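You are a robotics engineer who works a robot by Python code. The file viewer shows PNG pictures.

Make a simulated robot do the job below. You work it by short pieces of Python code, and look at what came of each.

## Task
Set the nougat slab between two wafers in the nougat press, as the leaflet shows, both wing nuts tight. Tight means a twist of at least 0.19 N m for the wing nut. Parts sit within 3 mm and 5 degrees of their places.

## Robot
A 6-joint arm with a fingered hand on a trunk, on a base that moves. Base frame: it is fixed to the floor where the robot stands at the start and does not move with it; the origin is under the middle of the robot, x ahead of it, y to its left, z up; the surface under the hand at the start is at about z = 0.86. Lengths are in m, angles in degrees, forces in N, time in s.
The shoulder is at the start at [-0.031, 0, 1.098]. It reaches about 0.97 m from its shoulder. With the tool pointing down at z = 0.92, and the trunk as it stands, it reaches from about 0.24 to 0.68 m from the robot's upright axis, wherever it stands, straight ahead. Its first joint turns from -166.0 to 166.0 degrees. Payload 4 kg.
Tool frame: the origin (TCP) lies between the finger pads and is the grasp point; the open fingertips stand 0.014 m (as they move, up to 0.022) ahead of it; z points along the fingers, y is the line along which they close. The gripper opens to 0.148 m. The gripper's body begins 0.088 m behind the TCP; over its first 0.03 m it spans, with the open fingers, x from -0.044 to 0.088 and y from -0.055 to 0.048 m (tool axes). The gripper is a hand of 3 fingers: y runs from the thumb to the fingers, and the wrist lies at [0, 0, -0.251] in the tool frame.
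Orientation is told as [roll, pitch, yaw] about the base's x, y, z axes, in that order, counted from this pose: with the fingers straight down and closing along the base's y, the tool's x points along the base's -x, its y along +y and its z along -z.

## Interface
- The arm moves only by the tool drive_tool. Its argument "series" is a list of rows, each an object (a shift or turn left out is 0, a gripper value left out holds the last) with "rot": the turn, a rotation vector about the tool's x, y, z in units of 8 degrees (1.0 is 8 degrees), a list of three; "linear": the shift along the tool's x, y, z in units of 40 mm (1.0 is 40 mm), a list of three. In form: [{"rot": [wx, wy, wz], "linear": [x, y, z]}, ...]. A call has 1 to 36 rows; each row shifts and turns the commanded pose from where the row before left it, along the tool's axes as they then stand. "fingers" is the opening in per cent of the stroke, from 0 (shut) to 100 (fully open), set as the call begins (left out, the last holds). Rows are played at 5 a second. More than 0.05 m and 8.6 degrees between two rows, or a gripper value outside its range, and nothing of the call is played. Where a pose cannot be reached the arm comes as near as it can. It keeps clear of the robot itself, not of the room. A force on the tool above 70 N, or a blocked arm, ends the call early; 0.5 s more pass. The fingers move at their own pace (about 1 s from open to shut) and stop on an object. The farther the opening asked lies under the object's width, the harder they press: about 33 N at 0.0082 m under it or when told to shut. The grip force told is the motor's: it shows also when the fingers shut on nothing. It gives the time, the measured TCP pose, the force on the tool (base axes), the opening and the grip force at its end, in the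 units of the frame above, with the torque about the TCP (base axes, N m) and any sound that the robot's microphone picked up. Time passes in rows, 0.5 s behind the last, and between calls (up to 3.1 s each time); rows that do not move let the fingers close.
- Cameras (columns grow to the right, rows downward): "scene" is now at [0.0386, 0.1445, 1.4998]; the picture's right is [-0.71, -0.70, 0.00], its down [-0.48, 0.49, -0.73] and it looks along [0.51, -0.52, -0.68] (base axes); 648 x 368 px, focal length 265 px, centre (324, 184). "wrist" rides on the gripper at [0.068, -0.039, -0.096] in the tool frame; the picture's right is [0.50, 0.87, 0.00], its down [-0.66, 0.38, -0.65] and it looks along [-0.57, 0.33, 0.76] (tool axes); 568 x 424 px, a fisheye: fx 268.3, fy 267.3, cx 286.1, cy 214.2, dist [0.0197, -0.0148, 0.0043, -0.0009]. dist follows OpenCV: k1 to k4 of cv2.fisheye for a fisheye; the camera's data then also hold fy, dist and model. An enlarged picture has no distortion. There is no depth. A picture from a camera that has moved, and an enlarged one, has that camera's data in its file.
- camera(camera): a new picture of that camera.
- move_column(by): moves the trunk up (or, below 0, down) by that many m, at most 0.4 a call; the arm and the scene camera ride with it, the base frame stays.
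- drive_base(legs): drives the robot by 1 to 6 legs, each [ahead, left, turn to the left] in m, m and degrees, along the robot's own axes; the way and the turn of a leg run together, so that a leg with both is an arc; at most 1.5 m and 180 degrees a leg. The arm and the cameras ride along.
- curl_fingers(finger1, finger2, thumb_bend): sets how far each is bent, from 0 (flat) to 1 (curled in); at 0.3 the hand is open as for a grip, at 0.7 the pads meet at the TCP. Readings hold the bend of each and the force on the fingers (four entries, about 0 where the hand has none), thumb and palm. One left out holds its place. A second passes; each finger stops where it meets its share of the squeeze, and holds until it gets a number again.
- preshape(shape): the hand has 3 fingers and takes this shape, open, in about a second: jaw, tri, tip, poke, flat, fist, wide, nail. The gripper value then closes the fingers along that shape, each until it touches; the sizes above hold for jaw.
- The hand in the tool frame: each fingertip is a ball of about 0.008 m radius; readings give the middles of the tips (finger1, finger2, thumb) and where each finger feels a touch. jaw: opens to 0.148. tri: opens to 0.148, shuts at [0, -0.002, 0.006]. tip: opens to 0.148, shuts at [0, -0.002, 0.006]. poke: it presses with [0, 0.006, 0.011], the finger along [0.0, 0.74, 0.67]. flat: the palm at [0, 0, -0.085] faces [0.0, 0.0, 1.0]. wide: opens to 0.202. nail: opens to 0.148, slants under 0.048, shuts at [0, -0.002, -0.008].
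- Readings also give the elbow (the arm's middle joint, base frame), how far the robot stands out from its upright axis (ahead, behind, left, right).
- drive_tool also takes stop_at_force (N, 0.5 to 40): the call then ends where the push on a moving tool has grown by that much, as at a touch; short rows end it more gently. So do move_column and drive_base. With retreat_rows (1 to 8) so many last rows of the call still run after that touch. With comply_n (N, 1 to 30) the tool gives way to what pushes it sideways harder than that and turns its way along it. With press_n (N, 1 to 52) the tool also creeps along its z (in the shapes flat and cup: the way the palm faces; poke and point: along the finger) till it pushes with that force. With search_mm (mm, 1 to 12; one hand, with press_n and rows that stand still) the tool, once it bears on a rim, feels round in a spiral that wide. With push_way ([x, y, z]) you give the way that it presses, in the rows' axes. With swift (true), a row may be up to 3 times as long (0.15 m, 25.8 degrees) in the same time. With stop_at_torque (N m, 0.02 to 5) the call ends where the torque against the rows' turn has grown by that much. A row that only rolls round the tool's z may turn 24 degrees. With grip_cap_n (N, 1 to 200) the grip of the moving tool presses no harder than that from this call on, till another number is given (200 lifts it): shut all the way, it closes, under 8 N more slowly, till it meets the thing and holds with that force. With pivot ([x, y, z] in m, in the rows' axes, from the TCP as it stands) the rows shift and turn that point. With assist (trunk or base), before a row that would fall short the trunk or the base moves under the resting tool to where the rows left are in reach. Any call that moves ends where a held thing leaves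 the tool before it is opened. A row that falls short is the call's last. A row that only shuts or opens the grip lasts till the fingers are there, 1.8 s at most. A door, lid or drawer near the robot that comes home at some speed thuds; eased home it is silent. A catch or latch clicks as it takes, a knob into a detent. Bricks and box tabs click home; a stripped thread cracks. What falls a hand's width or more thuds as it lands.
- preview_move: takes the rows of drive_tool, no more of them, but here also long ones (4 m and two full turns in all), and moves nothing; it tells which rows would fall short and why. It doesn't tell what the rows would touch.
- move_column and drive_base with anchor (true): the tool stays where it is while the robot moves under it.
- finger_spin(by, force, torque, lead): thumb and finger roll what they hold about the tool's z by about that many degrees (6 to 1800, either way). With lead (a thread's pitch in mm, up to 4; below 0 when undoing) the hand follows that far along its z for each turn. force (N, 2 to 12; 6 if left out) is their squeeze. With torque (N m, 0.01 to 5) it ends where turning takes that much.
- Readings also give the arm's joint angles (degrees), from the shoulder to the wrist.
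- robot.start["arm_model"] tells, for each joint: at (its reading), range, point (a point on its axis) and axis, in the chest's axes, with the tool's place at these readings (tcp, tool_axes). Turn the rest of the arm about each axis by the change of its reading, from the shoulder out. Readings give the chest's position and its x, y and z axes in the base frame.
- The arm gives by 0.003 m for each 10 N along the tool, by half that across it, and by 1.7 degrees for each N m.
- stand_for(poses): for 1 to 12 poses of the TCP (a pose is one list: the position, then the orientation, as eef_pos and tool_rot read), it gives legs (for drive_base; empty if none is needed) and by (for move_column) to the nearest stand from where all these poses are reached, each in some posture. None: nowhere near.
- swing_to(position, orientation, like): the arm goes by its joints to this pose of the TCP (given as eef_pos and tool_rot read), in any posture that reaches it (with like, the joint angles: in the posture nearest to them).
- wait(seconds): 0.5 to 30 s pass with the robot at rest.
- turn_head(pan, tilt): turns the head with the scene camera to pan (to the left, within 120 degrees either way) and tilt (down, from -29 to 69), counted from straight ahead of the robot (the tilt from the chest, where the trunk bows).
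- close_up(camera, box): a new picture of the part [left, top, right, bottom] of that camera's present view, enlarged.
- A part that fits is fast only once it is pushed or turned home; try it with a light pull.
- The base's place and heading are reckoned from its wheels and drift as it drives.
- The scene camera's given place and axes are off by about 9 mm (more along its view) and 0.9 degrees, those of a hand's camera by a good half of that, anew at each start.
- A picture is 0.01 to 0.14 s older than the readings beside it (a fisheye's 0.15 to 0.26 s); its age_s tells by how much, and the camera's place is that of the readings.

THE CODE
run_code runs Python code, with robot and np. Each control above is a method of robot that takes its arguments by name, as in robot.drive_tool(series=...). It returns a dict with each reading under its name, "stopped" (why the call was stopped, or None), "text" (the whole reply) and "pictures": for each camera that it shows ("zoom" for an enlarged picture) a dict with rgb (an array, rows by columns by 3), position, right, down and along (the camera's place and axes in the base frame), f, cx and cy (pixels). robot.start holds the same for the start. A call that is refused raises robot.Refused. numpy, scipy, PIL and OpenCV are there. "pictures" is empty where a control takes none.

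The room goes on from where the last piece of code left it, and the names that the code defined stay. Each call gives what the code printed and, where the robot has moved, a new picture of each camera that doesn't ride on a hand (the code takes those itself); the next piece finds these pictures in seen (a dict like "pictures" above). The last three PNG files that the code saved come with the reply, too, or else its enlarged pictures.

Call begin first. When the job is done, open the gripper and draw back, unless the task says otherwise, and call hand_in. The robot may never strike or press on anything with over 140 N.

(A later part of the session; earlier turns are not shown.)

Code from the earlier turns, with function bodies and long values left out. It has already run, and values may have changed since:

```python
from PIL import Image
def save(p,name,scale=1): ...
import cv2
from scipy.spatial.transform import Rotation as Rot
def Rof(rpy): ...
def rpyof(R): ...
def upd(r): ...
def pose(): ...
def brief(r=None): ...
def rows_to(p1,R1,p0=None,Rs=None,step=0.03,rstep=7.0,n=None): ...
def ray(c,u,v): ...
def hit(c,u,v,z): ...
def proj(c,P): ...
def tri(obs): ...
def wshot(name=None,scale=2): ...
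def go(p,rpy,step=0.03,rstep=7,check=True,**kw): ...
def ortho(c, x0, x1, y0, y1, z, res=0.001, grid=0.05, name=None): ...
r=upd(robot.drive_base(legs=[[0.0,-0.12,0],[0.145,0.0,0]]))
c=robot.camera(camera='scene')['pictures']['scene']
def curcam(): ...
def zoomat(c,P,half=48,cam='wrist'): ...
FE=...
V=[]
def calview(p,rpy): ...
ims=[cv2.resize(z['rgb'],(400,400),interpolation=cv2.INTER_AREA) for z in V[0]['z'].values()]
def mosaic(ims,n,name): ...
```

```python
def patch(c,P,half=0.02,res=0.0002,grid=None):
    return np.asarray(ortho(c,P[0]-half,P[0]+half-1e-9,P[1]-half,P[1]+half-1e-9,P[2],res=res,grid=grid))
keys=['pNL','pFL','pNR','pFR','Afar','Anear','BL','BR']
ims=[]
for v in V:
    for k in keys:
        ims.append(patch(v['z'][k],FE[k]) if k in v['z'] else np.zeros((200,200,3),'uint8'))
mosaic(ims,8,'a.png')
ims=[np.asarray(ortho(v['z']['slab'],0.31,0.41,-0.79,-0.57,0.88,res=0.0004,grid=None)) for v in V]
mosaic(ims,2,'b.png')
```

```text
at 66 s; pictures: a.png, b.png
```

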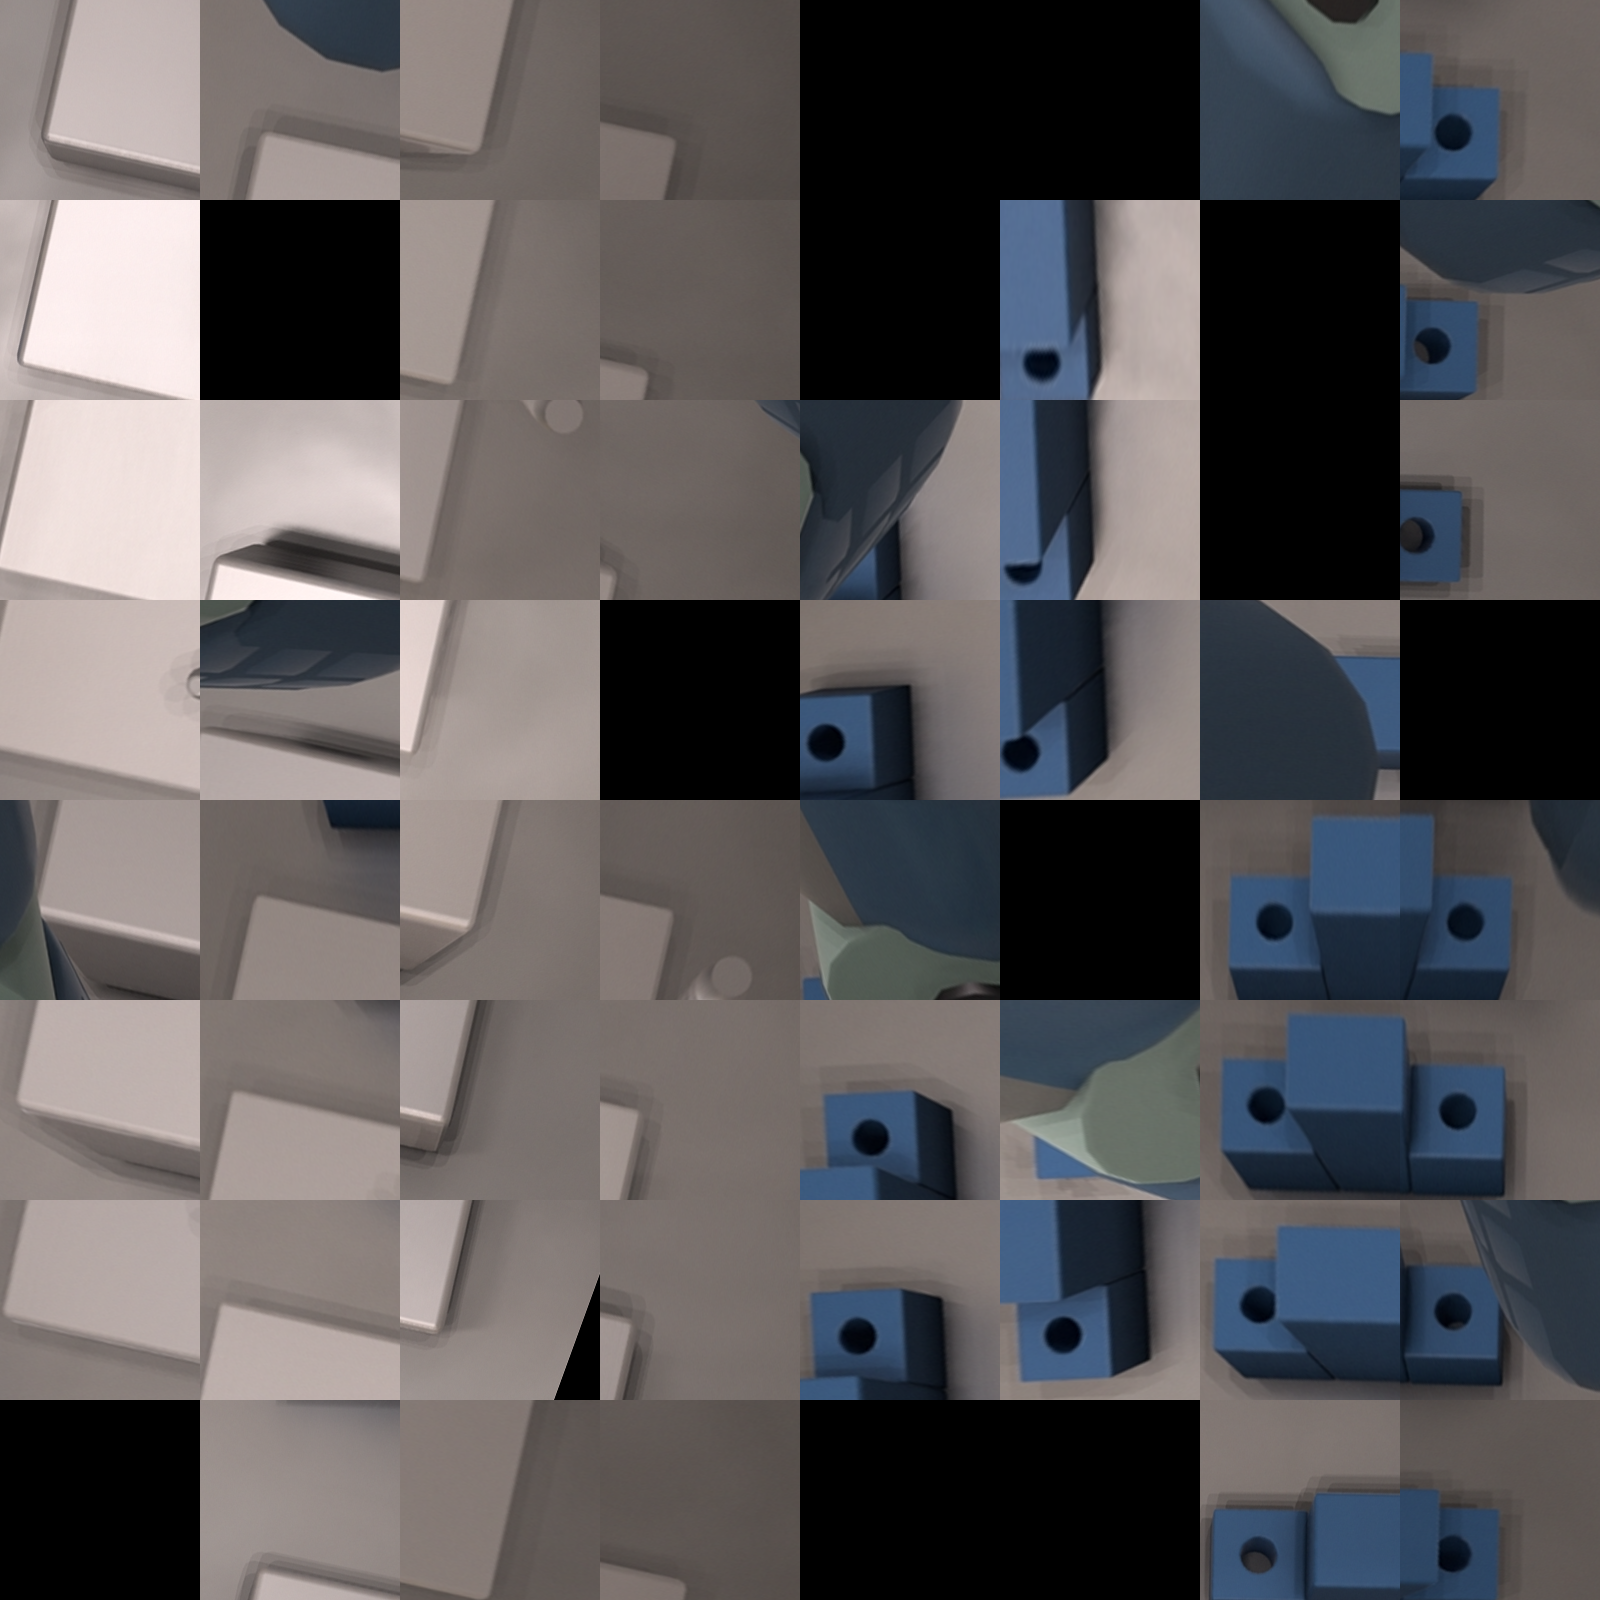

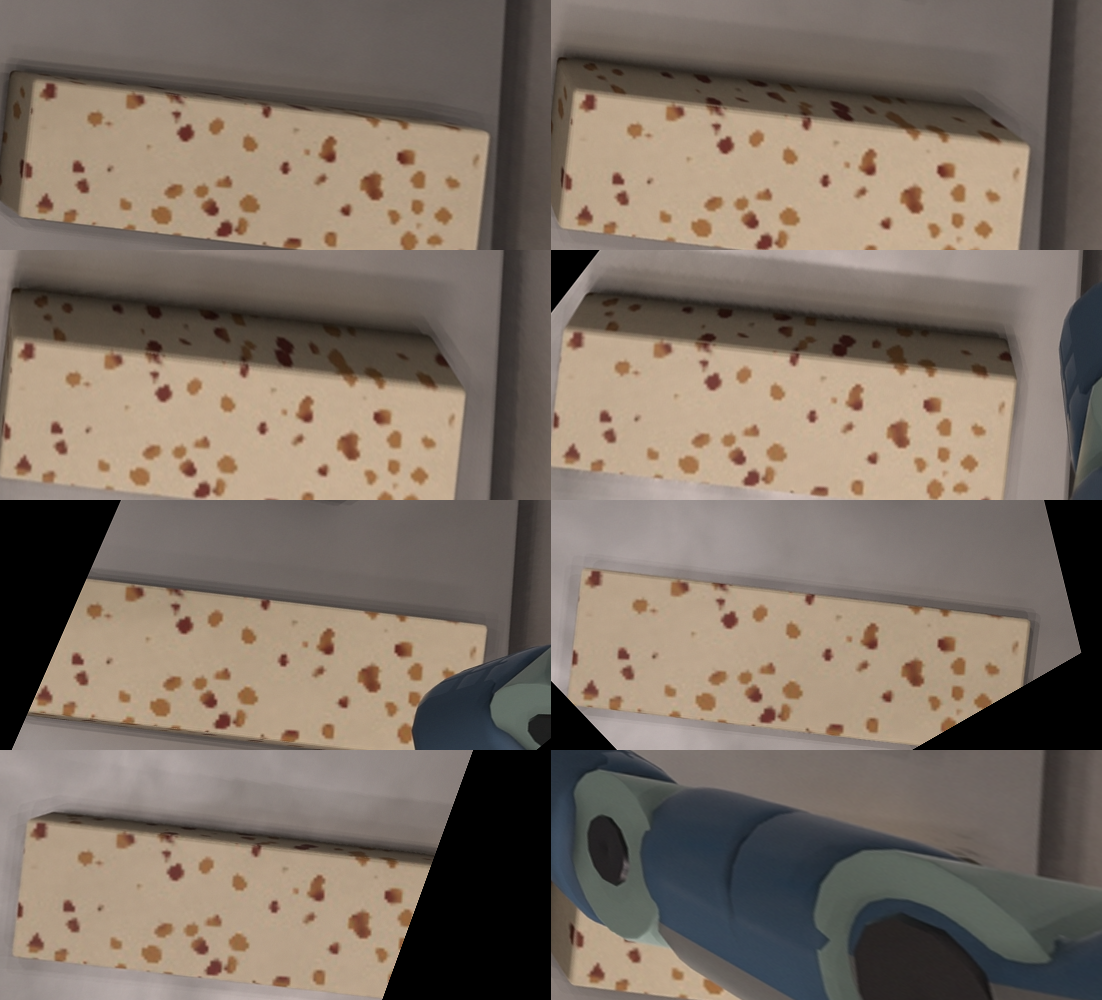

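```python
from scipy.optimize import least_squares
clicks=[(0,'pNL',45,135),(0,'pFL',262,131),(0,'pNR',482,152),(0,'pFR',677,138),(0,'BR',1453,132),
(1,'pNL',20,362),(1,'pNR',455,385),(1,'pFR',649,370),(1,'Anear',1042,364),(1,'BR',1432,346),
(2,'pFL',215,561),(2,'pNR',421,583),(2,'pFR',618,567),(2,'BR',1416,536),
(3,'pNR',416,753),(3,'Afar',826,742),(3,'Anear',1021,753),
(4,'pFL',257,895),(4,'pNR',472,926),(4,'pFR',674,911),(4,'BL',1274,922),(4,'BR',1465,922),
(5,'pNL',18,1105),(5,'pFL',232,1091),(5,'pNR',443,1120),(5,'pFR',640,1109),(5,'Afar',871,1137),(5,'BL',1266,1105),(5,'BR',1458,1111),
(6,'pNL',3,1314),(6,'pFL',221,1303),(6,'pNR',438,1330),(6,'pFR',634,1318),(6,'Afar',858,1336),(6,'Anear',1063,1335),(6,'BL',1258,1305),(6,'BR',1453,1311),
(7,'pFL',258,1568),(7,'pFR',687,1580),(7,'BL',1258,1555),(7,'BR',1452,1554)]
def camR(c):
    M=np.stack([c['right'],c['down'],c['along']],1); U,_,Vt=np.linalg.svd(M); return U@Vt
OBS=[]
def addobs(vi,k,c,Pw):
    d=camR(c).T@(np.array(Pw)-c['position']); OBS.append((vi,k,d/np.linalg.norm(d)))
for vi,k,u,v in clicks:
    u-=200*keys.index(k); v-=200*vi; P=FE[k]
    addobs(vi,k,V[vi]['z'][k],[P[0]+0.02-v*0.0002,P[1]+0.02-u*0.0002,P[2]])
g=[cv2.cvtColor(i,cv2.COLOR_RGB2GRAY).astype('float32') for i in ims]
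pts=[(80,175),(186,132),(250,143),(286,168),(372,186),(405,158),(170,203),(346,210),(97,119)]
for j,(u,v) in enumerate(pts):
    T=g[0][v-16:v+17,u-16:u+17]
    for vi in range(7):
        u0,v0=max(u-50,0),max(v-50,0)
        m=cv2.matchTemplate(g[vi][v0:v+51,u0:u+51],T,cv2.TM_CCOEFF_NORMED); _,mx,_,(a,b)=cv2.minMaxLoc(m)
        if mx>0.93 and 0<a<m.shape[1]-1 and 0<b<m.shape[0]-1:
            da=(m[b,a-1]-m[b,a+1])/(2*(m[b,a-1]-2*m[b,a]+m[b,a+1])); db=(m[b-1,a]-m[b+1,a])/(2*(m[b-1,a]-2*m[b,a]+m[b+1,a]))
            addobs(vi,'s%d'%j,V[vi]['z']['slab'],[0.41-(v0+b+db+16)*0.0004,-0.57-(u0+a+da+16)*0.0004,0.88])
names=sorted(set(o[1] for o in OBS)); print(len(OBS),names)
def bundle(sp=0.0004,sr=0.12):
    nv=len(V)
    x0=np.concatenate([np.zeros(6+6*nv)]+[np.array(FE.get(n,FE['slab'])) for n in names])
    def f(x):
        res=[];cams=[]
        for i in range(nv):
            c=V[i]['c'];R=camR(c); e=x[6+6*i:12+6*i]
            p=c['position']+R@x[:3]; R=R@Rot.from_rotvec(x[3:6]).as_matrix()
            t=c['tcp'][0]; E=Rot.from_rotvec(e[3:]).as_matrix()
            cams.append((t+e[:3]+E@(p-t),E@R)); res+=list(e[:3]/sp)+list(np.degrees(e[3:])/sr)
        for vi,k,d in OBS:
            j=6+6*nv+3*names.index(k); p,R=cams[vi]; q=R.T@(x[j:j+3]-p)
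            res+=list((q/np.linalg.norm(q)-d)/0.0006)
        return np.array(res)
    s=least_squares(f,x0,loss='soft_l1',x_scale=0.001)
    return s
s=bundle(); x=s.x
cov=np.linalg.inv(s.jac.T@s.jac)
print('mount',x[:3]*1000,np.degrees(x[3:6]),'sd',np.sqrt(np.diag(cov))[:3]*1000,np.degrees(np.sqrt(np.diag(cov))[3:6]))
for i in range(len(V)): print(i,(x[6+6*i:9+6*i]*1000).round(2),np.degrees(x[9+6*i:12+6*i]).round(2))
PT={n:x[6+6*len(V)+3*j:9+6*len(V)+3*j] for j,n in enumerate(names)}
for n in names: print(n,PT[n].round(4))
print(np.sqrt(np.mean(s.fun[6*len(V):]**2)))
```

```text
104 ['Afar', 'Anear', 'BL', 'BR', 'pFL', 'pFR', 'pNL', 'pNR', 's0', 's1', 's2', 's3', 's4', 's5', 's6', 's7', 's8']
mount [  0.40681618  15.95039265 -11.63605742] [ 0.41411359  0.69576289 -0.55525781] sd [ 0.76125717 30.68660851 35.65463464] [0.06014542 0.1764544  0.20195732]
0 [-1.84  0.11 -0.15] [-0.01  0.03 -0.03]
1 [ 0.17 -0.23 -0.28] [ 0.01 -0.    0.06]
2 [-0.01 -0.61  0.38] [-0.15  0.01 -0.01]
3 [-0.02 -0.   -0.65] [-0.01 -0.12  0.  ]
4 [-0.4   0.12  1.18] [-0.08 -0.03  0.08]
5 [0.28 0.02 0.79] [ 0.02  0.03 -0.01]
6 [ 0.43  0.19 -0.33] [ 0.09 -0.05 -0.06]
7 [ 0.02  0.13 -0.05] [ 0.07 -0.01 -0.02]
Afar [ 0.4816 -0.3634  0.8919]
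Anear [ 0.2828 -0.3759  0.8917]
BL [ 0.6615 -0.461   0.892 ]
BR [ 0.6602 -0.6598  0.8916]
pFL [ 0.6109 -0.4466  0.9067]
pFR [ 0.5511 -0.7404  0.9063]
pNL [ 0.485  -0.421   0.9067]
pNR [ 0.4242 -0.7141  0.9068]
s0 [ 0.3453 -0.5996  0.908 ]
s1 [ 0.3626 -0.6402  0.908 ]
s2 [ 0.3587 -0.6648  0.908 ]
s3 [ 0.3493 -0.6787  0.908 ]
s4 [ 0.3429 -0.7118  0.908 ]
s5 [ 0.3539 -0.7243  0.908 ]
s6 [ 0.3351 -0.6344  0.908 ]
s7 [ 0.3335 -0.702   0.908 ]
s8 [ 0.3671 -0.6059  0.908 ]
0.38508948435873697
at 66 s; pictures: none, as the robot has not moved
```

```python
for k in FE:
    if k in PT: FE[k]=list(PT[k]-[0,0,0.0195])
def tilt(ax,deg,yaw): return Rot.from_euler(ax,deg,degrees=True).as_matrix()@Rof([0,0,yaw])
calview([0.46,-0.56,1.08],tilt('x',-28,-100))
calview([0.50,-0.56,1.08],tilt('y',-28,-100))
calview([0.42,-0.56,1.08],tilt('y',25,-80))
calview([0.45,-0.52,1.08],[0,0,-102])
ims=[]
for v in V[8:]:
    for k in keys:
        ims.append(patch(v['z'][k],FE[k]) if k in v['z'] else np.zeros((200,200,3),'uint8'))
mosaic(ims,8,'a.png')
sl=[np.asarray(ortho(v['z']['slab'],0.31,0.41,-0.79,-0.57,0.88,res=0.0004,grid=None)) for v in V[8:]]
mosaic(sl,2,'b.png')
```

```text
t 67.6 pos [0.4588, -0.56, 1.081] rot [5.3, -27.1, -101.2] F [0.7, 0.3, -0.3] T [-0.03, 0.01, 0.01] w 0.1481 ff 0.1 stop None
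['slab', 'pFL', 'pNR', 'pFR', 'BL', 'BR', 'PR'] [-1.9, -1.6, 0.0, 116.7, -32.3, 61.1, 28.8]
t 69.8 pos [0.5024, -0.5614, 1.08] rot [27.5, 4.1, -98.9] F [-0.5, 0.4, 0.0] T [-0.01, 0.0, 0.02] w 0.1481 ff 0.0 stop None
['slab', 'pNR', 'pFR', 'BL', 'BR', 'PL', 'PR'] [20.0, -9.1, 0.0, 126.6, 23.7, 29.6, -27.6]
t 72.5 pos [0.42, -0.5586, 1.0806] rot [-24.6, 4.6, -81.1] F [-0.1, -0.3, -0.1] T [0.02, -0.02, 0.04] w 0.1481 ff 0.1 stop None
['slab', 'pNL', 'pFL', 'pNR', 'pFR', 'Afar', 'BL', 'BR', 'nut1', 'PL', 'PR', 'S1'] [14.0, 9.3, 0.0, 101.4, -3.5, 85.0, -23.4]
t 74.4 pos [0.449, -0.5212, 1.0793] rot [-0.1, -0.1, -102.0] F [-0.9, -0.5, 0.6] T [-0.03, -0.02, 0.01] w 0.1481 ff 0.1 stop None
['slab', 'pNL', 'pFL', 'pNR', 'pFR', 'BL', 'BR', 'nut1', 'PL', 'PR', 'S1'] [10.9, -3.9, 0.0, 114.8, 1.9, 60.3, 0.0]
at 75 s; pictures: scene, a.png, b.png
```

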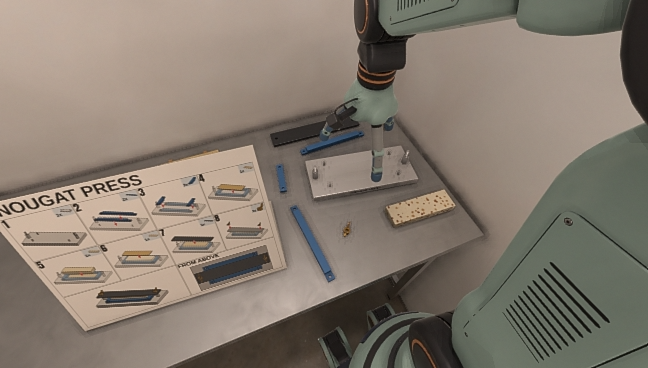

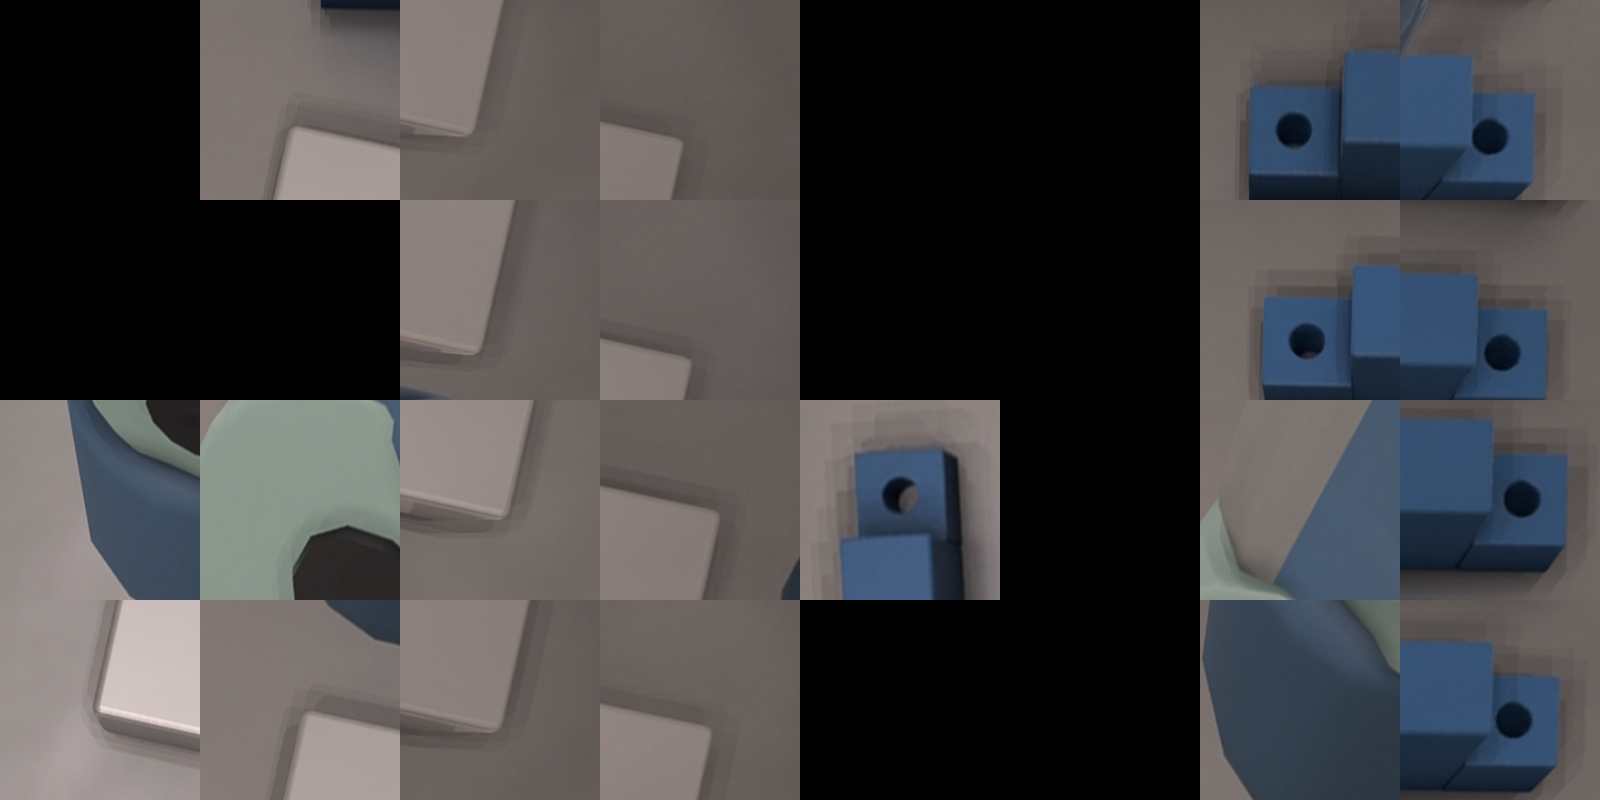

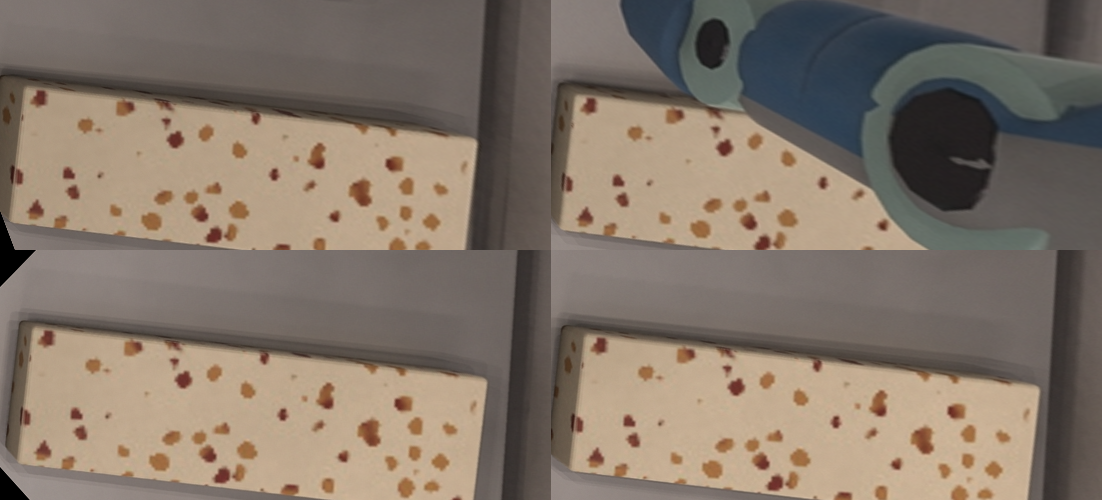

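```python
clicks2=[(8,'pFL',290,126),(8,'pNR',473,136),(8,'pFR',683,140),(8,'BL',1294,130),(8,'BR',1490,136),
(9,'pNR',481,353),(9,'pFR',692,358),(9,'BL',1307,341),(9,'BR',1502,353),
(10,'pNR',508,518),(10,'pFR',720,512),(10,'Afar',900,495),(10,'BR',1522,498),
(11,'pNL',97,711),(11,'pFL',305,711),(11,'pNR',500,731),(11,'pFR',712,728),(11,'BR',1514,720)]
for vi,k,u,v in clicks2:
    u-=200*keys.index(k); v-=200*(vi-8); P=FE[k]
    addobs(vi,k,V[vi]['z'][k],[P[0]+0.02-v*0.0002,P[1]+0.02-u*0.0002,P[2]])
g2=[cv2.cvtColor(i,cv2.COLOR_RGB2GRAY).astype('float32') for i in sl]
for j,(u,v) in enumerate(pts):
    T=g[0][v-16:v+17,u-16:u+17]
    for vi in range(4):
        u0,v0=max(u-50,0),max(v-50,0)
        m=cv2.matchTemplate(g2[vi][v0:v+51,u0:u+51],T,cv2.TM_CCOEFF_NORMED); _,mx,_,(a,b)=cv2.minMaxLoc(m)
        if mx>0.93 and 0<a<m.shape[1]-1 and 0<b<m.shape[0]-1:
            da=(m[b,a-1]-m[b,a+1])/(2*(m[b,a-1]-2*m[b,a]+m[b,a+1])); db=(m[b-1,a]-m[b+1,a])/(2*(m[b-1,a]-2*m[b,a]+m[b+1,a]))
            addobs(vi+8,'s%d'%j,V[vi+8]['z']['slab'],[0.41-(v0+b+db+16)*0.0004,-0.57-(u0+a+da+16)*0.0004,0.88])
s=bundle(0.0007,0.12); x=s.x
cov=np.linalg.inv(s.jac.T@s.jac)
print('mount',x[:3]*1000,np.degrees(x[3:6]),'sd',np.sqrt(np.diag(cov))[:3]*1000,np.degrees(np.sqrt(np.diag(cov))[3:6]))
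for i in range(len(V)): print(i,(x[6+6*i:9+6*i]*1000).round(2),np.degrees(x[9+6*i:12+6*i]).round(2),V[i]['r']['robot x, y, heading'],V[i]['r']['chest position'])
PT={n:x[6+6*len(V)+3*j:9+6*len(V)+3*j] for j,n in enumerate(names)}
for n in names: print(n,PT[n].round(4))
print(np.sqrt(np.mean(s.fun[6*len(V):]**2)))
for v in V:
    p,R=v['c']['tcp']; print((R.T@(v['c']['position']-p)*1000).round(2),Rot.from_matrix(R.T@camR(v['c'])).as_rotvec(degrees=True).round(2))
```

```text
mount [ 2.58587246 -0.05023655  7.48836437] [0.42324929 0.1969107  0.00407577] sd [0.6065806  1.12234175 1.29719626] [0.05367744 0.13034459 0.14565396]
0 [-2.42  0.45 -0.42] [-0.01 -0.02  0.  ] [0.0966, -0.4536, -0.3] [0.0361, -0.455, 1.1032]
1 [-0.2  -0.07 -0.58] [0.03 0.   0.06] [0.0966, -0.4536, -0.3] [0.036, -0.455, 1.1032]
2 [ 0.06 -0.74  0.34] [-0.1  -0.01 -0.01] [0.0966, -0.4536, -0.3] [0.036, -0.455, 1.1032]
3 [-0.15  0.12 -1.23] [ 0.01 -0.07 -0.  ] [0.0966, -0.4536, -0.3] [0.0361, -0.455, 1.1032]
4 [-1.05  0.48  0.97] [-0.07 -0.02  0.11] [0.0966, -0.4536, -0.3] [0.0361, -0.455, 1.1032]
5 [-0.06 -0.12  0.58] [0.01 0.06 0.02] [0.0966, -0.4536, -0.3] [0.0361, -0.455, 1.1032]
6 [ 0.59  0.08 -0.72] [ 0.1  -0.04 -0.04] [0.0966, -0.4536, -0.3] [0.036, -0.455, 1.1032]
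7 [-0.24 -0.77 -0.27] [-0.    0.01 -0.04] [0.0966, -0.4536, -0.3] [0.0358, -0.4543, 1.1023]
8 [0.68 0.37 0.44] [-0.04 -0.09 -0.04] [0.0966, -0.4536, -0.3] [0.0352, -0.4535, 1.1029]
9 [ 1.05 -0.56 -0.22] [ 0.05 -0.06  0.04] [0.0966, -0.4536, -0.3] [0.0353, -0.4535, 1.1029]
10 [ 0.57 -0.19  0.59] [0.01 0.11 0.06] [0.0966, -0.4536, -0.3] [0.0352, -0.4535, 1.1029]
11 [-0.14  0.79  0.26] [-0.01  0.03 -0.08] [0.0966, -0.4536, -0.3] [0.0353, -0.4535, 1.1029]
Afar [ 0.4842 -0.3632  0.8664]
Anear [ 0.2855 -0.3734  0.8665]
BL [ 0.663  -0.4632  0.8667]
BR [ 0.6591 -0.662   0.8665]
pFL [ 0.6126 -0.4482  0.8814]
pFR [ 0.5488 -0.7412  0.8812]
pNL [ 0.4869 -0.4211  0.8814]
pNR [ 0.4224 -0.7132  0.8818]
s0 [ 0.3451 -0.5979  0.8829]
s1 [ 0.3619 -0.6386  0.8829]
s2 [ 0.3577 -0.6632  0.8829]
s3 [ 0.3481 -0.677   0.8829]
s4 [ 0.3413 -0.71    0.8829]
s5 [ 0.3521 -0.7225  0.8829]
s6 [ 0.3344 -0.6325  0.8829]
s7 [ 0.332  -0.7     0.8829]
s8 [ 0.3668 -0.6044  0.8829]
0.37860687916132385
[ 68.68 -36.18 -95.36] [-36.82 -21.5   57.37]
[ 68.37 -39.81 -95.04] [-37.17 -21.27  57.41]
[ 68.58 -40.62 -96.14] [-36.98 -21.36  57.31]
[ 68.03 -38.84 -97.15] [-36.89 -21.32  57.37]
[ 65.99 -38.35 -94.5 ] [-36.92 -21.36  57.44]
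[ 67.89 -38.91 -94.1 ] [-37.   -21.3   57.35]
[ 67.57 -39.96 -97.57] [-36.9  -21.24  57.26]
[ 67.92 -37.66 -94.97] [-36.94 -21.3   57.28]
[ 67.4  -38.6  -95.42] [-36.89 -21.36  57.24]
[ 67.97 -40.49 -96.17] [-36.93 -21.43  57.29]
[ 67.05 -39.05 -93.69] [-37.02 -21.32  57.46]
[ 66.79 -38.4  -95.75] [-37.02 -21.18  57.36]
at 75 s; pictures: none, as the robot has not moved
```

```python
M0p=np.mean([v['c']['tcp'][1].T@(v['c']['position']-v['c']['tcp'][0]) for v in V],0)
M0R=Rot.from_matrix([v['c']['tcp'][1].T@camR(v['c']) for v in V]).mean().as_matrix()
def bundle2(sp=0.0004,sr=0.1):
    nv=len(V)
    x0=np.concatenate([np.zeros(6+6*nv)]+[PT[n] for n in names])
    def f(x):
        res=[];cams=[]
        for i in range(nv):
            t,Rt=V[i]['c']['tcp']; e=x[6+6*i:12+6*i]; E=Rot.from_rotvec(e[3:]).as_matrix()
            cams.append((t+e[:3]+E@Rt@(M0p+x[:3]),E@Rt@M0R@Rot.from_rotvec(x[3:6]).as_matrix())); res+=list(e[:3]/sp)+list(np.degrees(e[3:])/sr)
        for vi,k,d in OBS:
            j=6+6*nv+3*names.index(k); p,R=cams[vi]; q=R.T@(x[j:j+3]-p)
            res+=list((q/np.linalg.norm(q)-d)/0.0004)
        return np.array(res)
    return least_squares(f,x0,loss='soft_l1',x_scale=0.001)
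s=bundle2(); x=s.x
cov=np.linalg.inv(s.jac.T@s.jac)
print('mount',x[:3]*1000,np.degrees(x[3:6]),'sd',np.sqrt(np.diag(cov))[:3]*1000,np.degrees(np.sqrt(np.diag(cov))[3:6]))
for i in range(len(V)): print(i,(x[6+6*i:9+6*i]*1000).round(2),np.degrees(x[9+6*i:12+6*i]).round(2))
PT={n:x[6+6*len(V)+3*j:9+6*len(V)+3*j] for j,n in enumerate(names)}
for n in names[:9]: print(n,PT[n].round(4))
print(np.sqrt(np.mean(s.fun[6*len(V):]**2)))
for i in range(3):
    r=robot.wait(seconds=0.5); c=curcam(); print(r['eef_pos'],r['tool_rot'],c['position'],c['along'])
```

```text
mount [-3.86265027  4.46412949  5.20635912] [ 0.42337232  0.26336231 -0.04273418] sd [0.53855689 0.49126183 0.76503875] [0.04485895 0.10097344 0.11025056]
0 [-0.35  0.67 -0.56] [-0.01  0.1  -0.06]
1 [-0.26  0.19 -0.68] [-0.04 -0.06  0.02]
2 [0.36 0.16 1.08] [-0.01  0.    0.02]
3 [-0.29 -0.21  0.1 ] [ 0.04 -0.03 -0.02]
4 [ 0.4  -0.01  0.22] [-0.11 -0.04  0.01]
5 [-0.43  0.76 -0.55] [0.06 0.1  0.04]
6 [ 0.41 -0.43  1.18] [ 0.08 -0.02  0.08]
7 [ 0.   -0.58 -0.41] [ 0.02 -0.01  0.02]
8 [ 0.7  -0.12  0.38] [-0.06 -0.04 -0.01]
9 [-0.42  0.14  0.03] [0.07 0.07 0.02]
10 [-0.2  -0.49 -0.72] [-0.01  0.12 -0.04]
11 [0.42 0.1  0.4 ] [ 0.02 -0.1  -0.04]
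Afar [ 0.4835 -0.3642  0.869 ]
Anear [ 0.2859 -0.3748  0.8694]
BL [ 0.661  -0.4636  0.8694]
BR [ 0.6574 -0.661   0.8692]
pFL [ 0.6109 -0.4487  0.884 ]
pFR [ 0.548  -0.7397  0.8838]
pNL [ 0.4861 -0.422   0.884 ]
pNR [ 0.4225 -0.7122  0.8842]
s0 [ 0.3456 -0.5977  0.8853]
0.5792273352779636
[0.4488, -0.5212, 1.0794] [-0.1, -0.1, -101.9] [ 0.4252 -0.4478  1.1751] [ 0.2038 -0.6213 -0.7566]
[0.4488, -0.5212, 1.0794] [-0.1, -0.1, -101.9] [ 0.4251 -0.4477  1.1751] [ 0.2038 -0.6213 -0.7566]
[0.4487, -0.5212, 1.0794] [-0.1, -0.1, -101.9] [ 0.4251 -0.4477  1.1751] [ 0.2038 -0.6213 -0.7566]
at 76 s; pictures: scene
```

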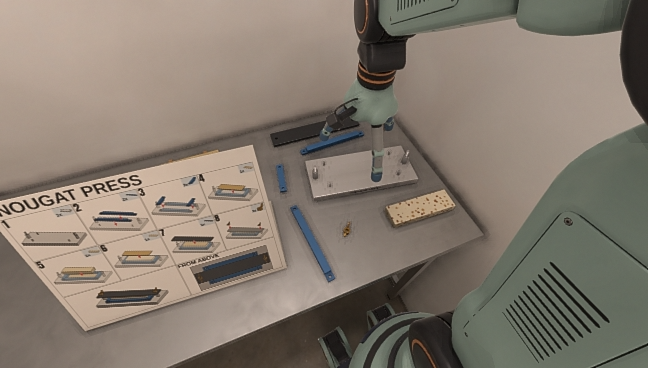

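```python
def rawpose(c,w=0.35):
    t,Rt=c['tcp']; Rc=camR(c)@M0R.T
    R=Rt@Rot.from_rotvec(0.5*Rot.from_matrix(Rt.T@Rc).as_rotvec()).as_matrix()
    t2=c['position']-R@M0p
    return (1-w)*t+w*t2,R
def bundle3(sp=0.0005,sr=0.08):
    nv=len(V); RP=[rawpose(v['c']) for v in V]
    x0=np.concatenate([np.zeros(6+6*nv)]+[PT[n] for n in names])
    def cams_(x):
        cams=[]
        for i in range(nv):
            t,Rt=RP[i]; e=x[6+6*i:12+6*i]; E=Rot.from_rotvec(e[3:]).as_matrix()
            cams.append((t+e[:3]+E@Rt@(M0p+x[:3]),E@Rt@M0R@Rot.from_rotvec(x[3:6]).as_matrix()))
        return cams
    def f(x):
        res=[];cams=cams_(x)
        for i in range(nv):
            e=x[6+6*i:12+6*i]; res+=list(e[:3]/sp)+list(np.degrees(e[3:])/sr)
        for vi,k,d in OBS:
            j=6+6*nv+3*names.index(k); p,R=cams[vi]; q=R.T@(x[j:j+3]-p)
            res+=list((q/np.linalg.norm(q)-d)/0.0004)
        return np.array(res)
    s=least_squares(f,x0,loss='soft_l1',x_scale=0.001); return s,cams_(s.x)
s,CAMS=bundle3(); x=s.x
print('mount',x[:3]*1000,np.degrees(x[3:6]))
E=x[6:6+6*len(V)].reshape(-1,6); print(E[:,:3].std(0)*1000,np.degrees(E[:,3:].std(0)))
PT={n:x[6+6*len(V)+3*j:9+6*len(V)+3*j] for j,n in enumerate(names)}
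for n in names[:9]: print(n,PT[n].round(4))
Mp=M0p+x[:3]; MR=M0R@Rot.from_rotvec(x[3:6]).as_matrix(); print(Mp,MR)
def withpose(c,p,R):
    d=dict(c); d['position']=np.array(p); d['right'],d['down'],d['along']=R[:,0],R[:,1],R[:,2]; return d
def fix(c):
    t,R=rawpose(c); return withpose(c,t+R@Mp,R@MR)
def intool(c): return withpose(c,Mp,MR)
for v,(p,R) in zip(V,CAMS):
    v['f']={k:withpose(z,p,R) for k,z in v['z'].items()}; v['fc']=withpose(v['c'],p,R)
def best(v,P):
    # the zoom of a view that holds P best
    b=None
    for k,z in v['f'].items():
        u,w=proj(z,P)[0]; m=min(u,w,568-u,568-w)
        if m>25 and k!='slab' and (b is None or m>b[0]): b=(m,z)
    return b[1] if b else None
ex=(PT['pNL']-PT['pNR']+PT['pFL']-PT['pFR']); ex[2]=0; ex/=np.linalg.norm(ex)
print('long axis',ex,np.degrees(np.arctan2(ex[1],ex[0])), 'L',np.linalg.norm(PT['pNL']-PT['pNR']),np.linalg.norm(PT['pFL']-PT['pFR']),'W',np.linalg.norm(PT['pNL']-PT['pFL']),np.linalg.norm(PT['pNR']-PT['pFR']))
print(np.linalg.norm(PT['BL']-PT['BR']),np.linalg.norm(PT['Afar']-PT['Anear']))
C=np.mean([PT[k] for k in ['pNL','pNR','pFL','pFR']],0); print(C)
eL=ex; eF=np.array([ex[1],-ex[0],0])
cand={'NL':C+0.099*eL-0.039*eF,'FL':C+0.099*eL+0.039*eF,'NR':C-0.099*eL-0.039*eF,'FR':C-0.099*eL+0.039*eF,'SL':C+0.135*eL,'SR':C-0.135*eL}
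CP={k:P+[0,0,0.012 if k[0]!='S' else 0.05] for k,P in cand.items()}
ims=[]
for k in CP:
    for vi in [0,1,2,3,4,5,6,7]:
        z=best(V[vi],CP[k]); ims.append(patch(z,CP[k]) if z else np.zeros((200,200,3),'uint8'))
mosaic(ims,8,'a.png')
```

```text
mount [-3.49867236  4.68625534  5.37774238] [ 0.42297164  0.21614248 -0.00271625]
[0.45530908 0.35856704 0.46199079] [0.04464183 0.04900445 0.03148443]
Afar [ 0.4839 -0.364   0.8682]
Anear [ 0.286  -0.3743  0.8685]
BL [ 0.6617 -0.4636  0.8685]
BR [ 0.658  -0.6615  0.8683]
pFL [ 0.6116 -0.4487  0.8832]
pFR [ 0.5482 -0.7403  0.883 ]
pNL [ 0.4865 -0.4217  0.8832]
pNR [ 0.4224 -0.7125  0.8835]
s0 [ 0.3455 -0.5977  0.8846]
[ 0.06418906 -0.03421798 -0.09011159] [[ 0.50223676 -0.65956261 -0.5592275 ]
 [ 0.8647251   0.38086215  0.32740575]
 [-0.002956   -0.64801326  0.76162332]]
long axis [0.21379866 0.97687775 0.        ] 77.65494299993355 L 0.2977546711257284 0.2984312802499078 W 0.1279739437064623 0.128822098290886
0.1978930491191464 0.19815236749939907
[ 0.51715999 -0.58079495  0.88320996]
at 76 s; pictures: a.png
```

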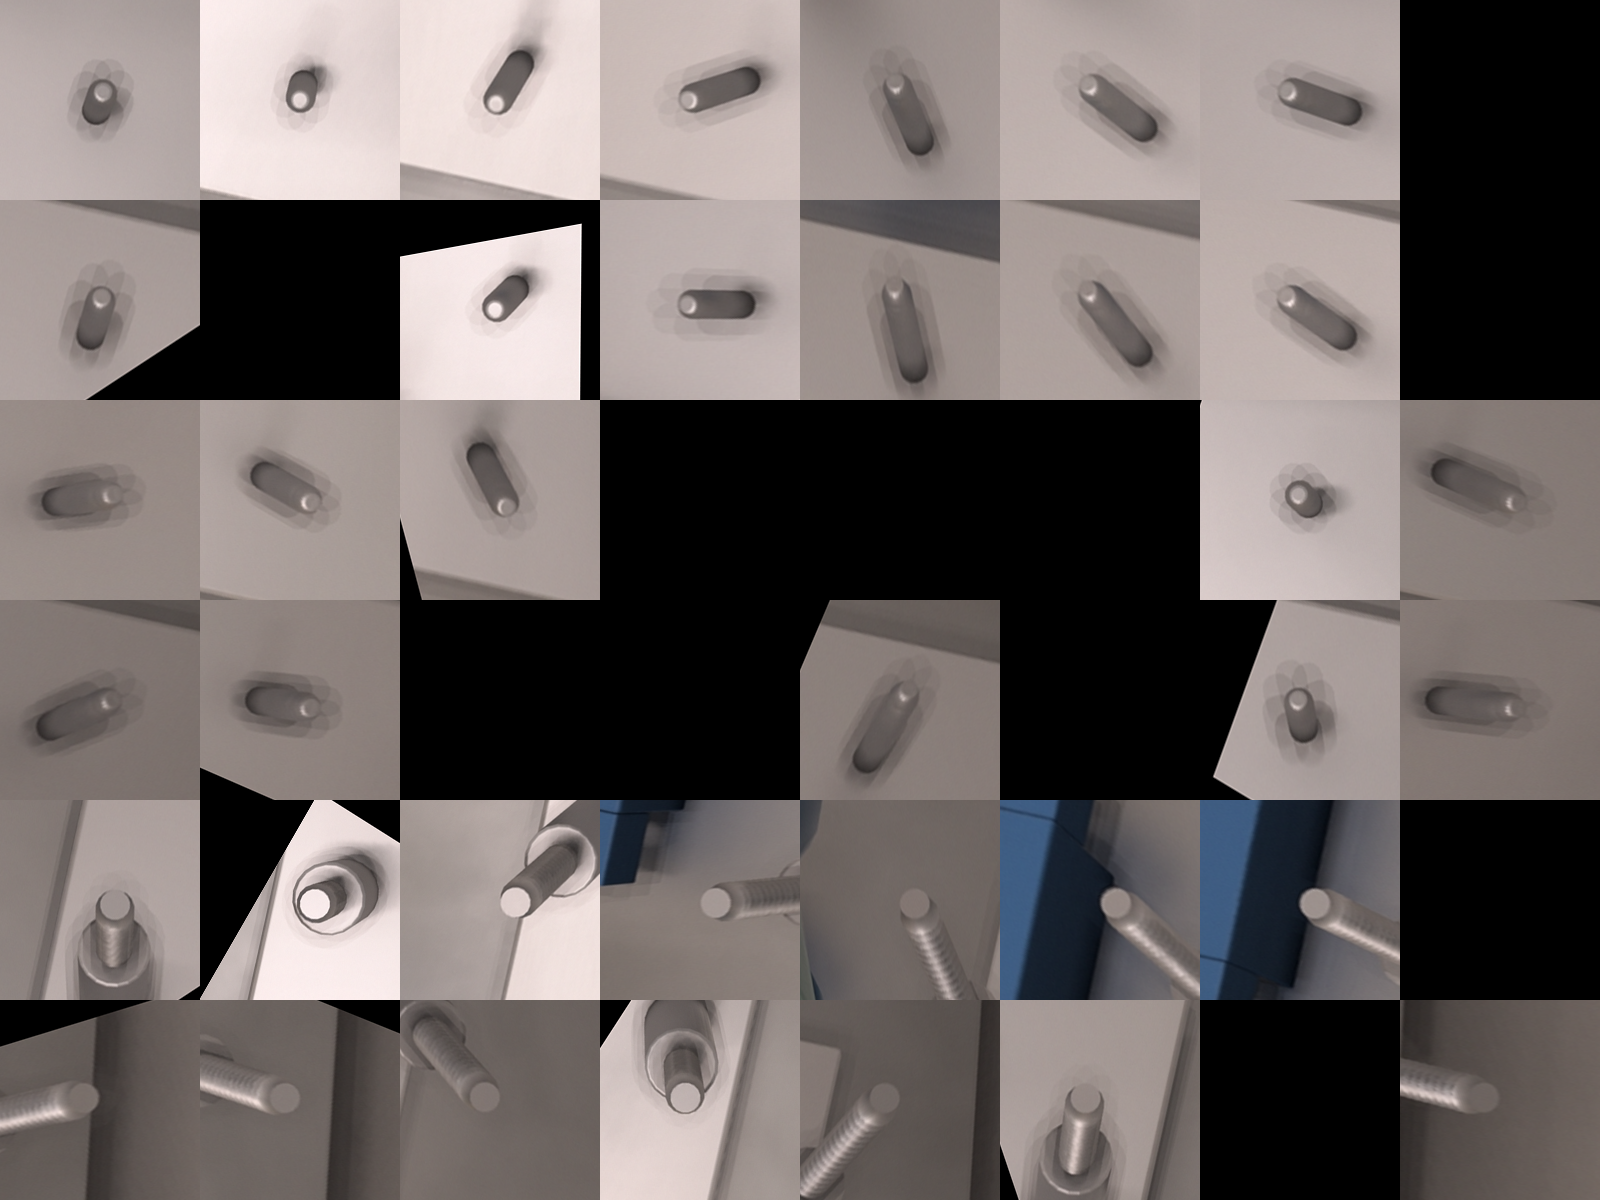

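```python
def tri_w(obs):
    A=np.zeros((3,3));b=np.zeros(3)
    for o,P in obs:
        d=np.array(P)-o; d/=np.linalg.norm(d);M=np.eye(3)-np.outer(d,d);A+=M;b+=M@o
    Q=np.linalg.solve(A,b)
    return Q,[round(1000*np.linalg.norm(np.cross((np.array(P)-o)/np.linalg.norm(np.array(P)-o),Q-o)),2) for o,P in obs]
cl={'NL':[(103,91),(299,101),(495,104),(688,100),(895,84),(1088,84),(1288,90)],
'FL':[(102,297),(495,310),(687,304),(895,286),(1088,290),(1288,296)],
'NR':[(112,494),(311,503),(506,507),(1299,494),(1514,502)],
'FR':[(111,700),(310,707),(905,691),(1298,699),(1513,708)],
'SL':[(115,905),(314,904),(515,902),(716,902),(915,903),(1116,903),(1315,903)],
'SR':[(84,1098),(285,1098),(485,1097),(685,1097),(884,1098),(1085,1099),(1484,1097)]}
PIN={}
for k,l in cl.items():
    P=CP[k]; obs=[(CAMS[u//200][0],[P[0]+0.02-(v%200)*0.0002,P[1]+0.02-(u%200)*0.0002,P[2]]) for u,v in l]
    Q,e=tri_w(obs); PIN[k]=Q; print(k,Q.round(4),e,'local',((Q-C)@eL*1000).round(1),((Q-C)@eF*1000).round(1),((Q-C)[2]*1000).round(1))
def plane(c,O,a,b,wa,wb,res=0.0001,tick=0.005):
    # picture: right = a, up = b, centred at O
    A,B=np.meshgrid(np.arange(-wa,wa-1e-9,res),np.arange(wb,-wb+1e-9,-res))
    P=np.array(O)+A.reshape(-1,1)*np.array(a)+B.reshape(-1,1)*np.array(b)
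    uv=proj(c,P).astype('float32')
    im=cv2.remap(np.asarray(c['rgb']),uv[:,0].reshape(A.shape),uv[:,1].reshape(A.shape),cv2.INTER_CUBIC)
    if tick:
        for i in np.arange(-np.floor(wa/tick),np.floor(wa/tick)+1):
            for j in np.arange(-np.floor(wb/tick),np.floor(wb/tick)+1):
                cv2.circle(im,(int(round((wa+i*tick)/res)),int(round((wb-j*tick)/res))),2 if (i==0 and j==0) else 1,(255,255,0) if (i==0 or j==0) else (255,0,0),-1)
    return im
Z=np.array([0,0,1.])
eB=PT['BL']-PT['BR'];eB[2]=0;eB/=np.linalg.norm(eB); nB=np.array([eB[1],-eB[0],0])
ims=[]
O=PT['BL']-0.009*nB;O[2]=0.87; ims.append(plane(V[4]['f']['BL'],O,-eB,Z,0.025,0.025))
O=PT['pNL'].copy();O[2]=0.87; ims.append(plane(V[5]['f']['pNL'],O,-eL,Z,0.025,0.025))
O=PIN['SL'].copy();O[2]=0.91; ims.append(plane(best(V[3],O),O,eF,Z,0.025,0.03))
O=PT['BL'].copy(); ims.append(plane(V[7]['f']['BL'],O,-eB,nB,0.025,0.025))
ims.append(cv2.resize(V[7]['f']['PR']['rgb'],(500,500)));ims.append(cv2.resize(V[4]['f']['PR']['rgb'],(500,500)))
mosaic(ims,3,'a.png')
```

```text
NL [ 0.5011 -0.4759  0.8984] [np.float64(0.16), np.float64(0.43), np.float64(0.11), np.float64(0.07), np.float64(0.3), np.float64(0.32), np.float64(0.24)] local 99.0 -38.1 15.2
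FL [ 0.5755 -0.4923  0.8984] [np.float64(0.14), np.float64(0.13), np.float64(0.17), np.float64(0.04), np.float64(0.11), np.float64(0.16)] local 98.9 38.0 15.2
NR [ 0.4586 -0.6693  0.8981] [np.float64(0.16), np.float64(0.27), np.float64(0.06), np.float64(0.11), np.float64(0.2)] local -98.9 -38.3 14.9
FR [ 0.533  -0.6855  0.8981] [np.float64(0.03), np.float64(0.22), np.float64(0.32), np.float64(0.23), np.float64(0.24)] local -98.9 37.8 14.9
SL [ 0.5454 -0.4518  0.933 ] [np.float64(0.31), np.float64(0.28), np.float64(0.1), np.float64(0.17), np.float64(0.13), np.float64(0.17), np.float64(0.09)] local 132.0 0.1 49.8
SR [ 0.4888 -0.7097  0.933 ] [np.float64(0.03), np.float64(0.14), np.float64(0.07), np.float64(0.07), np.float64(0.13), np.float64(0.13), np.float64(0.07)] local -132.0 -0.2 49.8
at 76 s; pictures: a.png
```

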